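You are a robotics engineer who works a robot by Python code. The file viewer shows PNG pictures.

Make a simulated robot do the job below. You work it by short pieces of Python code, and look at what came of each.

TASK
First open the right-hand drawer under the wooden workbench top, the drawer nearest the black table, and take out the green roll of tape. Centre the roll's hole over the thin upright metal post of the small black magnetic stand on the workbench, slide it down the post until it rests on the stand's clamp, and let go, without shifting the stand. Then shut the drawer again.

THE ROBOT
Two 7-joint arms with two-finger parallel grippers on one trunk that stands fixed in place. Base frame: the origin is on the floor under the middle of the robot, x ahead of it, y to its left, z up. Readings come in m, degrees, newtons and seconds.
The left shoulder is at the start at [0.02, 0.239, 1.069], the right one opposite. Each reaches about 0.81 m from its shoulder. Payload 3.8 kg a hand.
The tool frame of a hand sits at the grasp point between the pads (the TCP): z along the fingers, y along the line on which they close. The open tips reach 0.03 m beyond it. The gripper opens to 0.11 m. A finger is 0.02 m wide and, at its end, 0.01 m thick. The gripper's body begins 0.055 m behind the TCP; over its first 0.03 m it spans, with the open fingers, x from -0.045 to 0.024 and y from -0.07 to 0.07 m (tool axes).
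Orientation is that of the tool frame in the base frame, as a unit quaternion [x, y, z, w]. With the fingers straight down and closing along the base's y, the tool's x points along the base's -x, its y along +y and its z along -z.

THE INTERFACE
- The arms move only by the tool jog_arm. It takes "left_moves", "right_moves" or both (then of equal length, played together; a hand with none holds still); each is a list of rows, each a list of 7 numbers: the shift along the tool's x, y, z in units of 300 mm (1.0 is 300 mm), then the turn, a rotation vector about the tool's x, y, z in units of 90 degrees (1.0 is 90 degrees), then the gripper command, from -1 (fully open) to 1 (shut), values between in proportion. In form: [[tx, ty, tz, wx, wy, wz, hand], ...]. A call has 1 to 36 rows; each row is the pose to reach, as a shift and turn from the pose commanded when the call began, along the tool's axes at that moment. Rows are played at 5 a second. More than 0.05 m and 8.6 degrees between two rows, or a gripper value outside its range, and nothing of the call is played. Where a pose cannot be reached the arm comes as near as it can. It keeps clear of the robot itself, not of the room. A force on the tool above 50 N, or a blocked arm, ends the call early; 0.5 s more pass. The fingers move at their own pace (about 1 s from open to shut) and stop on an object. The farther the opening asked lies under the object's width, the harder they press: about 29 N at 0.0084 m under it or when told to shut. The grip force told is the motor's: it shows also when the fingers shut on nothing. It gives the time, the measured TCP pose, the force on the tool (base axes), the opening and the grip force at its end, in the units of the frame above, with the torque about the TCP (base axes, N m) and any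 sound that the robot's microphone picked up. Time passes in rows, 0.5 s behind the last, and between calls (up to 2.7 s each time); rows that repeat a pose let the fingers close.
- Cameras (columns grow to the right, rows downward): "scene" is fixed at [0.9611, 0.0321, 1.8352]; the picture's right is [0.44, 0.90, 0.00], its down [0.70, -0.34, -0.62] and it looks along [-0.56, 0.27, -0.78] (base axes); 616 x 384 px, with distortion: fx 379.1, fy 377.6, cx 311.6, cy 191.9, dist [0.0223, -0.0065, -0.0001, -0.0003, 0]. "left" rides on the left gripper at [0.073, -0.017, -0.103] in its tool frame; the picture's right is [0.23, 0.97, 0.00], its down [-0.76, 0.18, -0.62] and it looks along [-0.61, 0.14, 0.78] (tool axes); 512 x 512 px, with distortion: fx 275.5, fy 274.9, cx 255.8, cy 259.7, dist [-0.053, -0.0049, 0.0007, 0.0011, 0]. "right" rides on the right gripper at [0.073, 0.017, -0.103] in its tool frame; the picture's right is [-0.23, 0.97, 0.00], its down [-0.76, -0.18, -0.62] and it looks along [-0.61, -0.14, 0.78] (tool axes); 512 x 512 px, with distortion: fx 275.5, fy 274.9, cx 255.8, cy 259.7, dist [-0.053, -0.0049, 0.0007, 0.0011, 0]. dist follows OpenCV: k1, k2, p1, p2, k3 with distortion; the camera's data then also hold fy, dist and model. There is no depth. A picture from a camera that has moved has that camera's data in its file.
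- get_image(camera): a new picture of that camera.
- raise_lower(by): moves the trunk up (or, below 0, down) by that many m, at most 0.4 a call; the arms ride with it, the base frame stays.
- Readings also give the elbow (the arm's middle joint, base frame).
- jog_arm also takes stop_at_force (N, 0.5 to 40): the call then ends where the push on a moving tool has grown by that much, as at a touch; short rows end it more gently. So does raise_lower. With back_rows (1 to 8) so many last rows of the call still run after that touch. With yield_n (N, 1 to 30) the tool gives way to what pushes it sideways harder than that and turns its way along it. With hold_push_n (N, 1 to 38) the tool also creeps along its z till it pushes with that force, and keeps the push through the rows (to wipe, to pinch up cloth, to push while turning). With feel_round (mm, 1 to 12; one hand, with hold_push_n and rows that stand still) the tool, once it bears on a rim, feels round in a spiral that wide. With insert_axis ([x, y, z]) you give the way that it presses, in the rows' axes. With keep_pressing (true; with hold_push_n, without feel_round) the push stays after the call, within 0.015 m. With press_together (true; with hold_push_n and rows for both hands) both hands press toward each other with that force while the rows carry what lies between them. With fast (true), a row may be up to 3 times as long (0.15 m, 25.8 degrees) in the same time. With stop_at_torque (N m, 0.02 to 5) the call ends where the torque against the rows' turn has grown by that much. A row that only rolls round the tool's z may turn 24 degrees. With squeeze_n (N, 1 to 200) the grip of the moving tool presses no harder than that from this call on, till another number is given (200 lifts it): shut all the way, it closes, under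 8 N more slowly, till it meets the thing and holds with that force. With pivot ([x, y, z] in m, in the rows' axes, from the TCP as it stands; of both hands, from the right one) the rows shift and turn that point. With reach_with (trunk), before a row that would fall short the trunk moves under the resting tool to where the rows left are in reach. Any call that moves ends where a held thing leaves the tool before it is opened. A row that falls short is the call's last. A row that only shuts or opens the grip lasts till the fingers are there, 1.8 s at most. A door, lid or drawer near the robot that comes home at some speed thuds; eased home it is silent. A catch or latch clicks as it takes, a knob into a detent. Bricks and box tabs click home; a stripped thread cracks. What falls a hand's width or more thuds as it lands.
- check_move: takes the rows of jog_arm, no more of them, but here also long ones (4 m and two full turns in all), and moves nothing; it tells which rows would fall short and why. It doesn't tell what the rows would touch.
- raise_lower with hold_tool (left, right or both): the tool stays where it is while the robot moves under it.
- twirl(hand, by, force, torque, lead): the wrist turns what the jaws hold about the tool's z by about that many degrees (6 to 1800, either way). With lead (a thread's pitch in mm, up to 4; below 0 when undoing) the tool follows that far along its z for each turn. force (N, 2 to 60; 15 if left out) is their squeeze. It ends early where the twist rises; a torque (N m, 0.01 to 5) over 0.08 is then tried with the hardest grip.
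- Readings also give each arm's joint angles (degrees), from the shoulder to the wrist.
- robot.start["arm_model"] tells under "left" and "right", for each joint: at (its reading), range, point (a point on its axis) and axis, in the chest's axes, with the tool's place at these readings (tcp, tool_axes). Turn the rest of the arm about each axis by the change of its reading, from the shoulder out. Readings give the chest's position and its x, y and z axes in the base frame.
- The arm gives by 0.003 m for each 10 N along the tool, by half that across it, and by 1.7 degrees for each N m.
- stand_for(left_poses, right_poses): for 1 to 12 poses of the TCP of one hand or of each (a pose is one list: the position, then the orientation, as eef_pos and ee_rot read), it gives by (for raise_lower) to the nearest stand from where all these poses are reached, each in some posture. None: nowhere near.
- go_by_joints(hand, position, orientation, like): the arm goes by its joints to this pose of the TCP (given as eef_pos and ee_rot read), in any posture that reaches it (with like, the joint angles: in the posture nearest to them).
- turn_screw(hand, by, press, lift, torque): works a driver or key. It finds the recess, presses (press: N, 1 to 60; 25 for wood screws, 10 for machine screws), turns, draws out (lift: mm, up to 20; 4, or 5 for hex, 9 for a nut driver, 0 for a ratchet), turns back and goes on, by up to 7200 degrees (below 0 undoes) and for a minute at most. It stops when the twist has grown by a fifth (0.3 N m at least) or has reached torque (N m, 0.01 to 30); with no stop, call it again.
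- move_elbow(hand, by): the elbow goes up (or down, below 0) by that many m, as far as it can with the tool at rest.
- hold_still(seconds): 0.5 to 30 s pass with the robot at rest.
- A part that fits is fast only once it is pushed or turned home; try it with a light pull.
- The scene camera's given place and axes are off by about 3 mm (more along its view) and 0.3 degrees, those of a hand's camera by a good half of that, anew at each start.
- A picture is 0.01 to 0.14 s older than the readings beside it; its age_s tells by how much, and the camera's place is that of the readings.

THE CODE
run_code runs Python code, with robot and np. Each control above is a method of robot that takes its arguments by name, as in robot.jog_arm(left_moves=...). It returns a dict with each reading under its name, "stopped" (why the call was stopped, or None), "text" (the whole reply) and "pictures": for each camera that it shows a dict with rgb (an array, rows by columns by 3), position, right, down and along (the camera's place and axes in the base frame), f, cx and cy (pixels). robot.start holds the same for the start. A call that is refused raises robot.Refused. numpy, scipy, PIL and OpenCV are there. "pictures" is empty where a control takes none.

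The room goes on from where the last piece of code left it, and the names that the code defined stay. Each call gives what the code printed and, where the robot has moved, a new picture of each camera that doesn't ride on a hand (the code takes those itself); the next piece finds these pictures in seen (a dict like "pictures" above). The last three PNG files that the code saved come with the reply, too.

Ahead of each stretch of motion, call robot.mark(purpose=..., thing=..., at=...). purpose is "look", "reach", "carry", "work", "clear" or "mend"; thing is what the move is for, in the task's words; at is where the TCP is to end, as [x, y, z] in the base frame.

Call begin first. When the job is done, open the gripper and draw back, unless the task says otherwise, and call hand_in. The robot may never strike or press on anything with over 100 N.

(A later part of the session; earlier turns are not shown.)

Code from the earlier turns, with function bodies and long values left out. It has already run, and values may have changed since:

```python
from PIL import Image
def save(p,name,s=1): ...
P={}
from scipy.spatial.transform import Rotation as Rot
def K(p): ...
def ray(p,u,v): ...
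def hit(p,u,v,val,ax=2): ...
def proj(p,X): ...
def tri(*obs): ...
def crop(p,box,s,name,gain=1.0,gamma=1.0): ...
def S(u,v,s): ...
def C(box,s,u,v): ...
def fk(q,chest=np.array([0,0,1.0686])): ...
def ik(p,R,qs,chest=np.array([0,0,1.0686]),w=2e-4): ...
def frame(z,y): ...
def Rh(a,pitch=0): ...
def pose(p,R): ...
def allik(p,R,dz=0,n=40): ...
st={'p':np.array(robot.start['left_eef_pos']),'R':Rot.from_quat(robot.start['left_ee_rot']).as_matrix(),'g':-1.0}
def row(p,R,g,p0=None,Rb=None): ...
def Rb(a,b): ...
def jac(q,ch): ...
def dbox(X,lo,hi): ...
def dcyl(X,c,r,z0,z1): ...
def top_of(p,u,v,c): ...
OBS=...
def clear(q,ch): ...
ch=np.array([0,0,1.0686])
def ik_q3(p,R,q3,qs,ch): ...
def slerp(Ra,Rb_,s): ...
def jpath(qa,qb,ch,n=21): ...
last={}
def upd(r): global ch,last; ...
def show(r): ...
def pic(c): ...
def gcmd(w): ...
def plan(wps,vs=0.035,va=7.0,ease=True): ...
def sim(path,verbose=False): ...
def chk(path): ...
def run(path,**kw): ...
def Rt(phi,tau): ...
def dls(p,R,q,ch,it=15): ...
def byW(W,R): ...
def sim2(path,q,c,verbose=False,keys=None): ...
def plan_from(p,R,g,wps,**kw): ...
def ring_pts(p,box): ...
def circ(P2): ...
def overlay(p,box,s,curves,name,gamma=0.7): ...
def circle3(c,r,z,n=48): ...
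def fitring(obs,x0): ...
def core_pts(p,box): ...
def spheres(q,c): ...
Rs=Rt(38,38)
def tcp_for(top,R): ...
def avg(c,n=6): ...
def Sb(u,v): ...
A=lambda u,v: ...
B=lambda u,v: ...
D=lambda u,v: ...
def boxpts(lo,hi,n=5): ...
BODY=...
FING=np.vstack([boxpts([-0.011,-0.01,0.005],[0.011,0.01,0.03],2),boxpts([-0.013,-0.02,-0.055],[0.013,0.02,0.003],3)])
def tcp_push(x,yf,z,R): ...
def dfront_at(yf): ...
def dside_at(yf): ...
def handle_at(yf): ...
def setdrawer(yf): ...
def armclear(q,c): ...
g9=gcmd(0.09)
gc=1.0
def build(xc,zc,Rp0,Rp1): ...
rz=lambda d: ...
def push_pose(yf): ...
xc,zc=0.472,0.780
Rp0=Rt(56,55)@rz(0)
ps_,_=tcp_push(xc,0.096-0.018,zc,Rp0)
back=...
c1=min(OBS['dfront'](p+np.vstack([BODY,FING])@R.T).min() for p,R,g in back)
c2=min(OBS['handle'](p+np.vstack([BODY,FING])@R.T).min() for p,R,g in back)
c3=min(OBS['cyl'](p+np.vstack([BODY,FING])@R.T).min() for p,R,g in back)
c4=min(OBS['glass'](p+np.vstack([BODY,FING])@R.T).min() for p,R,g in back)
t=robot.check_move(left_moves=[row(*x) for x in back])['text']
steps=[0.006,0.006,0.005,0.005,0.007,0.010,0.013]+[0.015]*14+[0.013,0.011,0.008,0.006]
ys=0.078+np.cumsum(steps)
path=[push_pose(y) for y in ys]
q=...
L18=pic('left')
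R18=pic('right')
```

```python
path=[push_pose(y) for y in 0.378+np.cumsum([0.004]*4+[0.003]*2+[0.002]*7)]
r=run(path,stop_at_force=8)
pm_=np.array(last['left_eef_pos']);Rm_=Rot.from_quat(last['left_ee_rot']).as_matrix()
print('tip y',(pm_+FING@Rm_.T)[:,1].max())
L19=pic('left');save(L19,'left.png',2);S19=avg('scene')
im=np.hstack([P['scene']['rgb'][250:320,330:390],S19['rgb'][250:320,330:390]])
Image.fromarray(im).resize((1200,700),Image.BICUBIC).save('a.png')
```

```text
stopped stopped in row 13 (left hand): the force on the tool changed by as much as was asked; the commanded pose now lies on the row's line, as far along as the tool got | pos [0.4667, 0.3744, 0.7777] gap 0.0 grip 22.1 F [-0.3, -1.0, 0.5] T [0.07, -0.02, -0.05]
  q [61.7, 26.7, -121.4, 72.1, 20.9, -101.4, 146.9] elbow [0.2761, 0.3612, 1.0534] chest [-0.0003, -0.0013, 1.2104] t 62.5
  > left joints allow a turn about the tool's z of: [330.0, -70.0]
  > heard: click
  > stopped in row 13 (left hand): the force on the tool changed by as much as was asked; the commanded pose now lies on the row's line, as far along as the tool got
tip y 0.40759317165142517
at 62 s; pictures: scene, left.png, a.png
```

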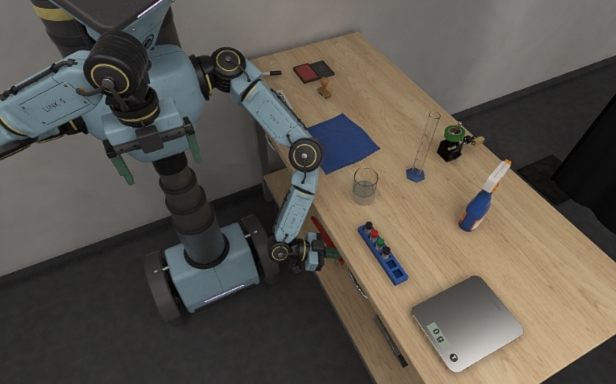

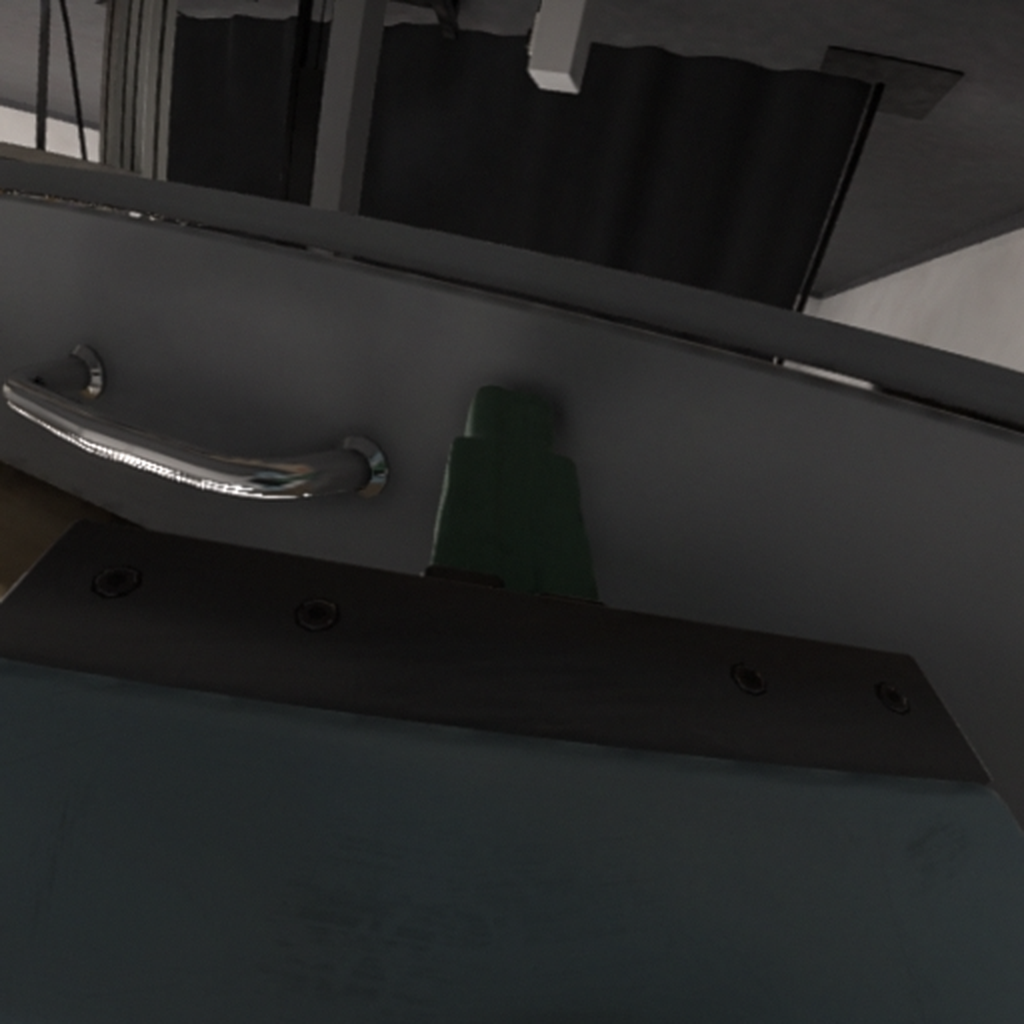

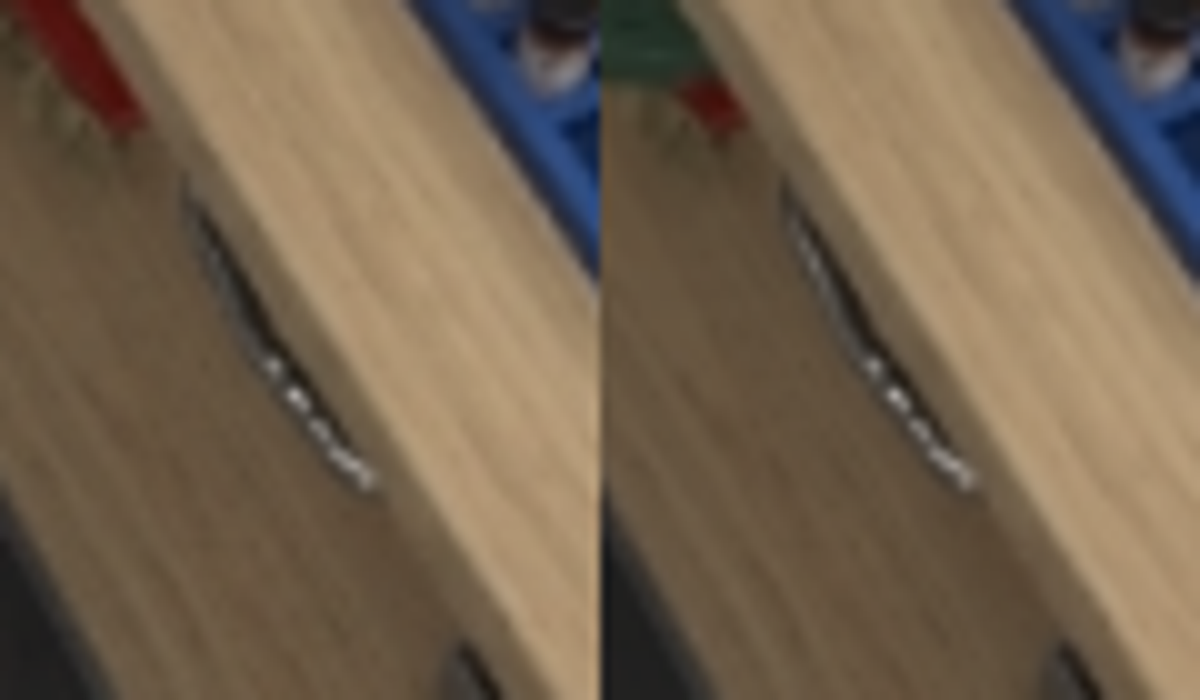

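```python
p_=st['p'];R_=st['R']
end=p_+[-0.03,-0.17,0.07]
path=plan([(p_+[-0.018,-0.065,0.012],R_,1.0),(end,R_,-1.0)],vs=0.025)
sim(path)
t=robot.check_move(left_moves=[row(*x) for x in path])['text'];print(t)
if 'every row' in t:
    robot.mark(purpose='clear',thing='right-hand drawer',at=end.tolist())
    r=run(path)
S20=avg('scene');save(S20,'scene.png',3)
im=np.vstack([np.hstack([P['scene']['rgb'][250:320,330:400],S20['rgb'][250:320,330:400]]),np.hstack([P['scene']['rgb'][105:175,420:490],S20['rgb'][105:175,420:490]])])
Image.fromarray(im).resize((1120,1120),Image.BICUBIC).save('a.png')
d=np.abs(S20['rgb'].astype(int)-P['scene']['rgb'].astype(int)).max(2)
Image.fromarray(np.clip(d*4,0,255).astype(np.uint8)).resize((1232,768)).save('b.png')
```

```text
end q [  77.    3. -136.   82.   53. -114.  162.] err 0.0 {'bench': 0.022, 'under': -0.012, 'glass': 0.075, 'cyl': 0.27, 'spray': 0.326, 'rhand': 0.179, 'dfront': -0.012, 'dside': 0.094, 'handle': 0.007}
every row is in reach
stopped None | pos [0.4377, 0.2037, 0.8473] gap 0.1101 grip 0.0 F [-0.8, 0.7, -0.5] T [0.01, -0.01, 0.02]
  q [76.1, 3.7, -133.8, 81.2, 51.9, -115.2, 160.6] elbow [0.3305, 0.2385, 1.1135] chest [-0.0003, -0.0011, 1.2107] t 64.8
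  > left joints allow a turn about the tool's z of: [330.0, -10.0]
  err [ 0.001  -0.0007 -0.0004] [ 0.16 -0.17  0.33]
at 65 s; pictures: scene, scene.png, a.png, b.png
```

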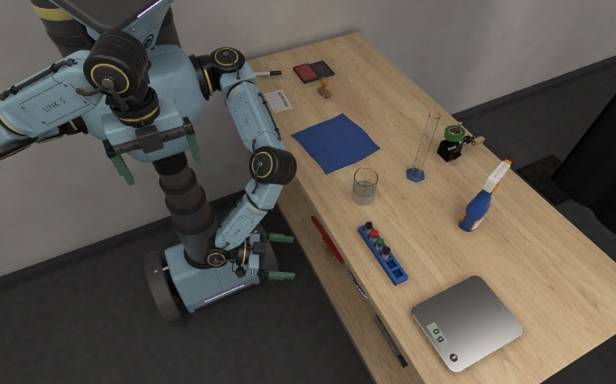

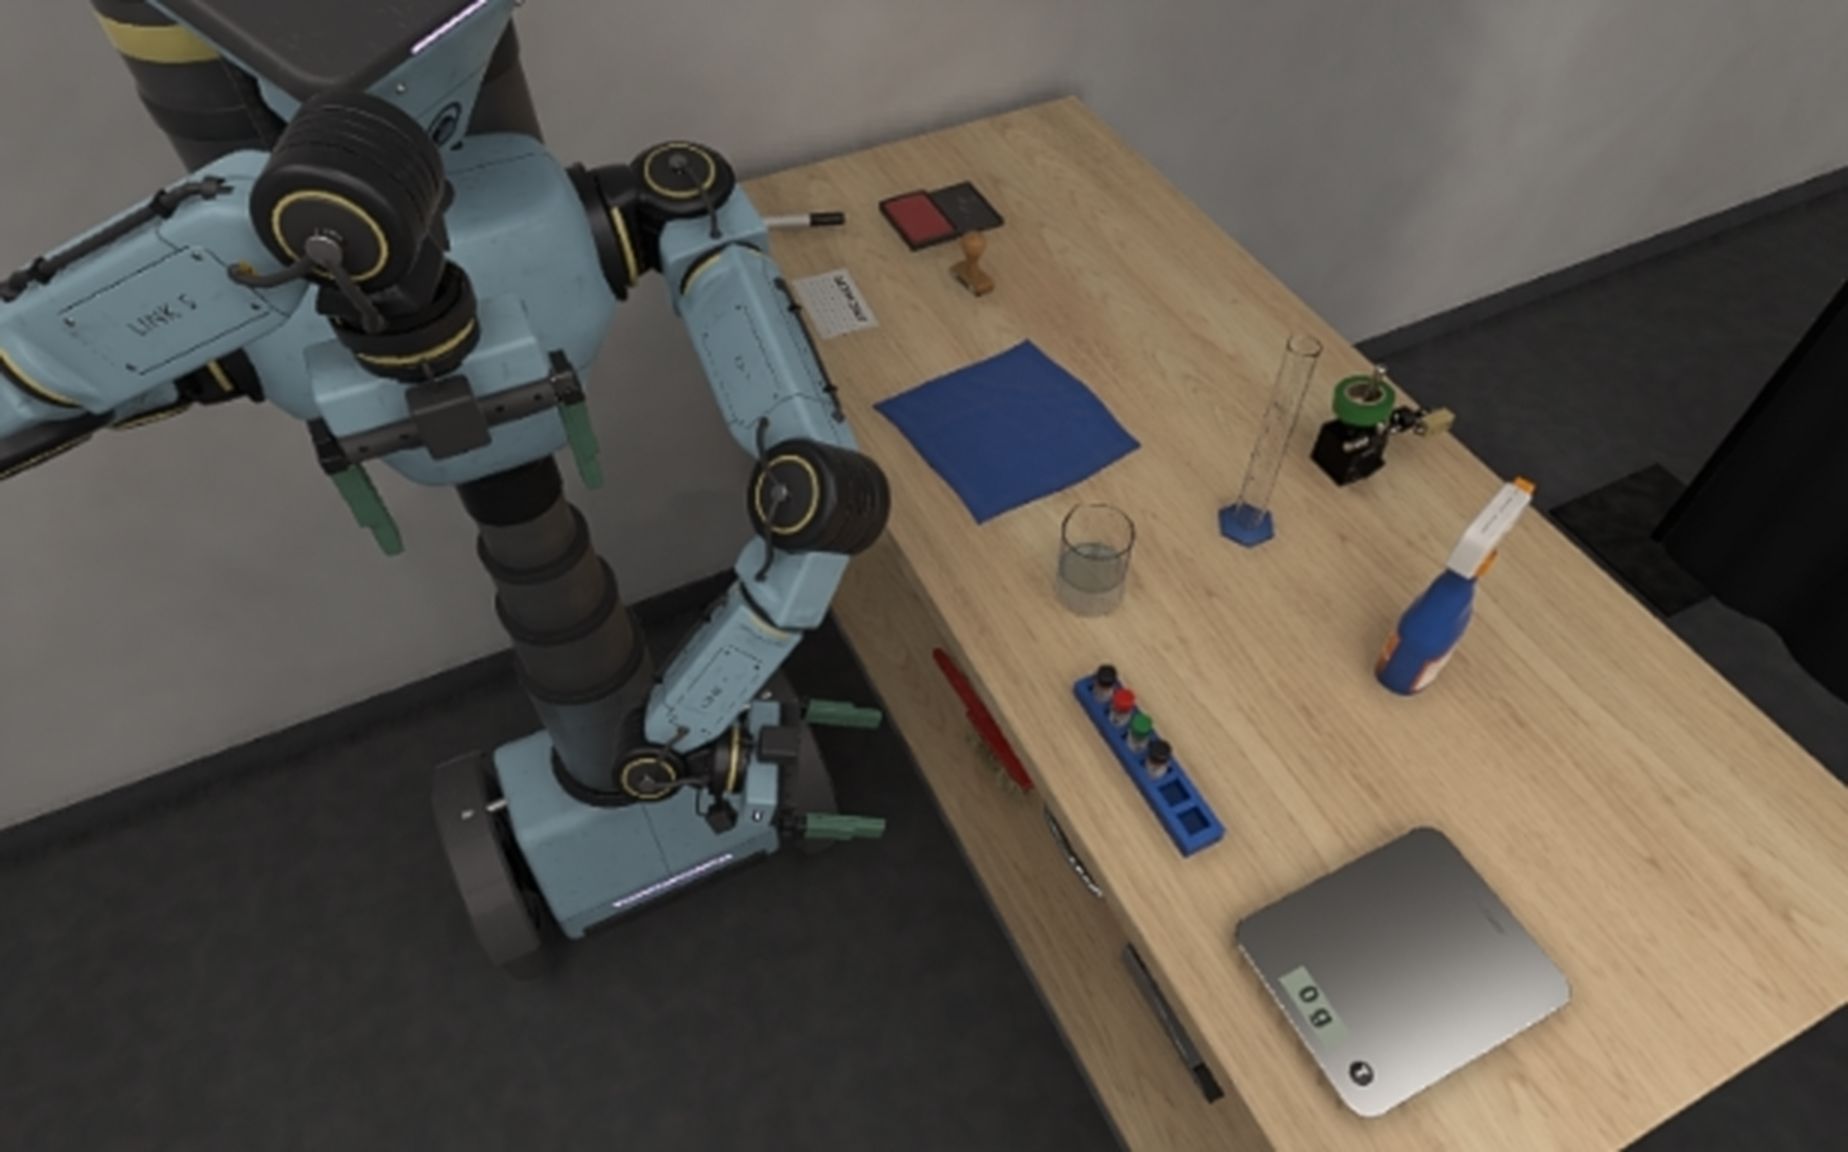

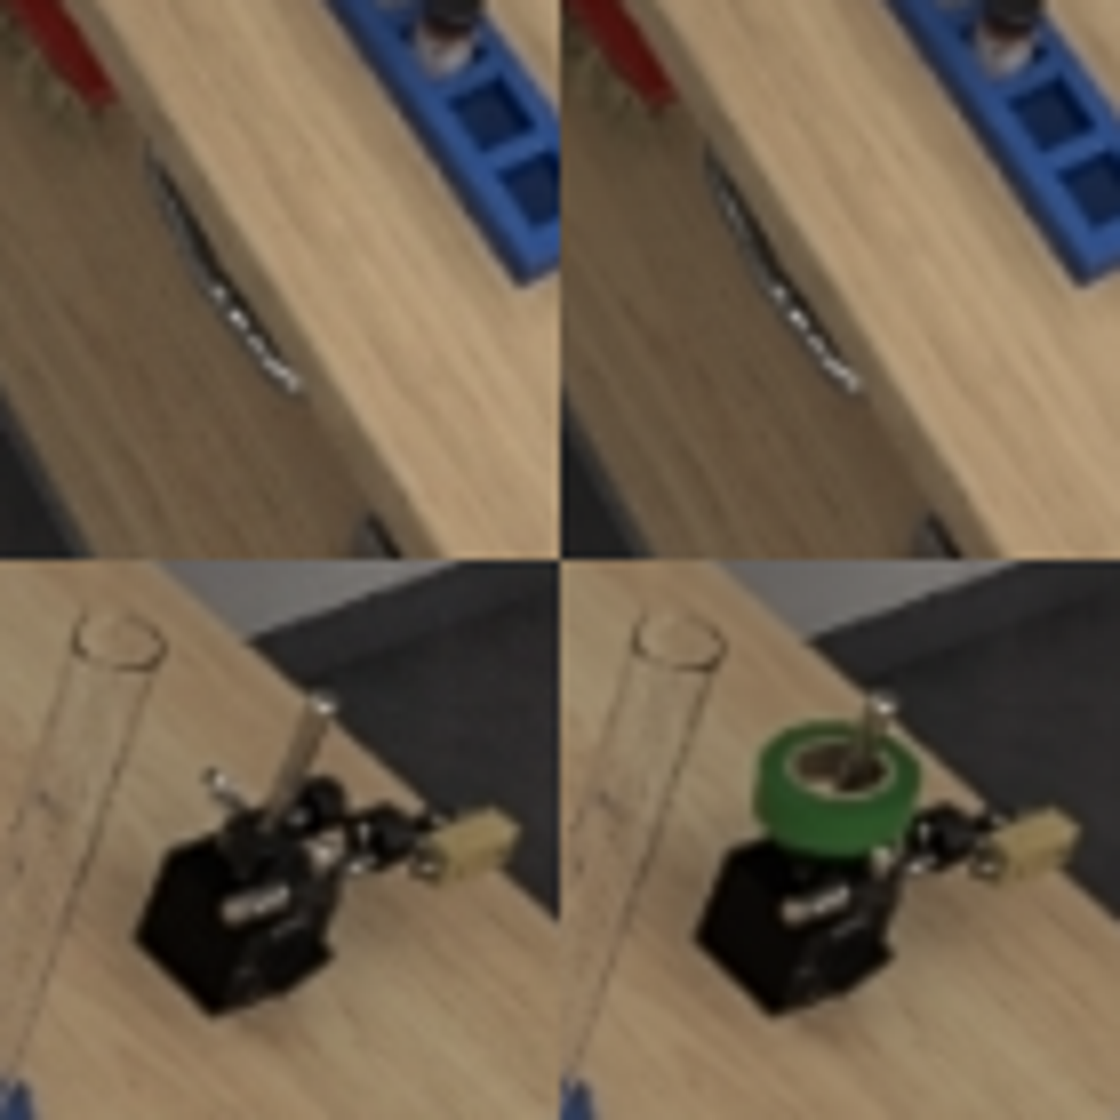

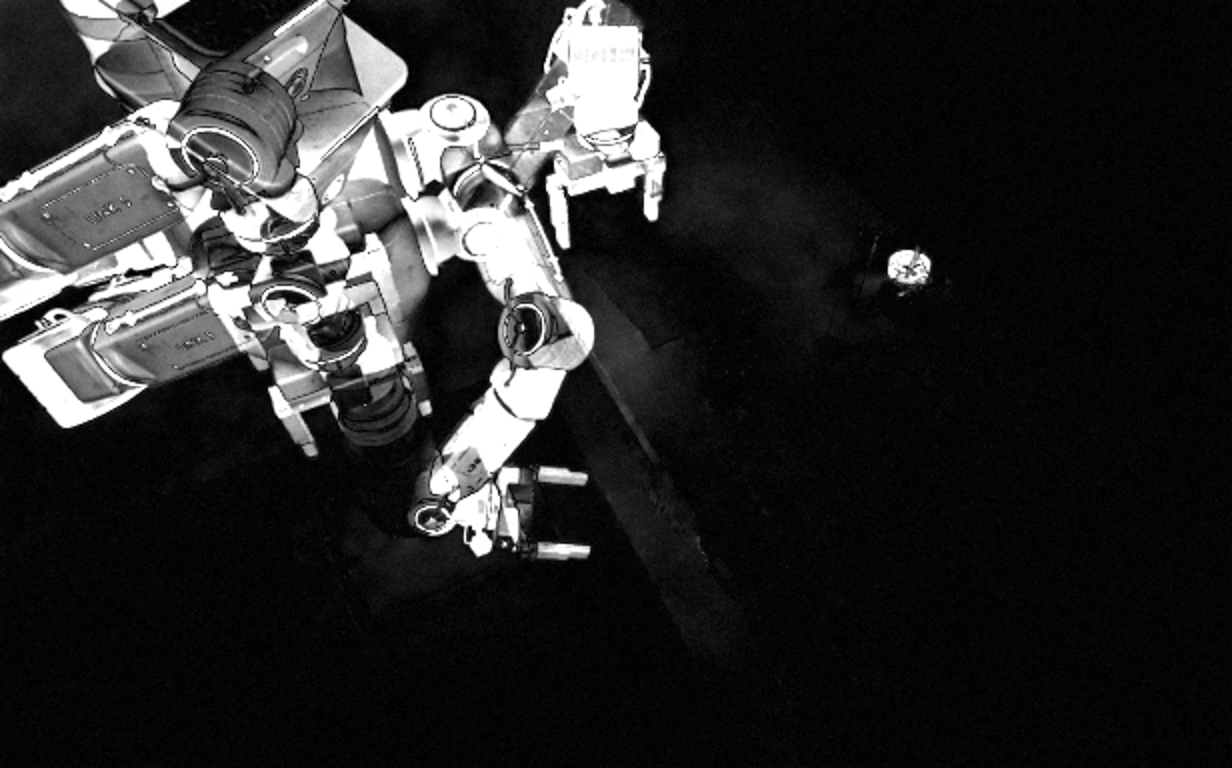

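Request:
hand_in()

```text
Handed in.
```

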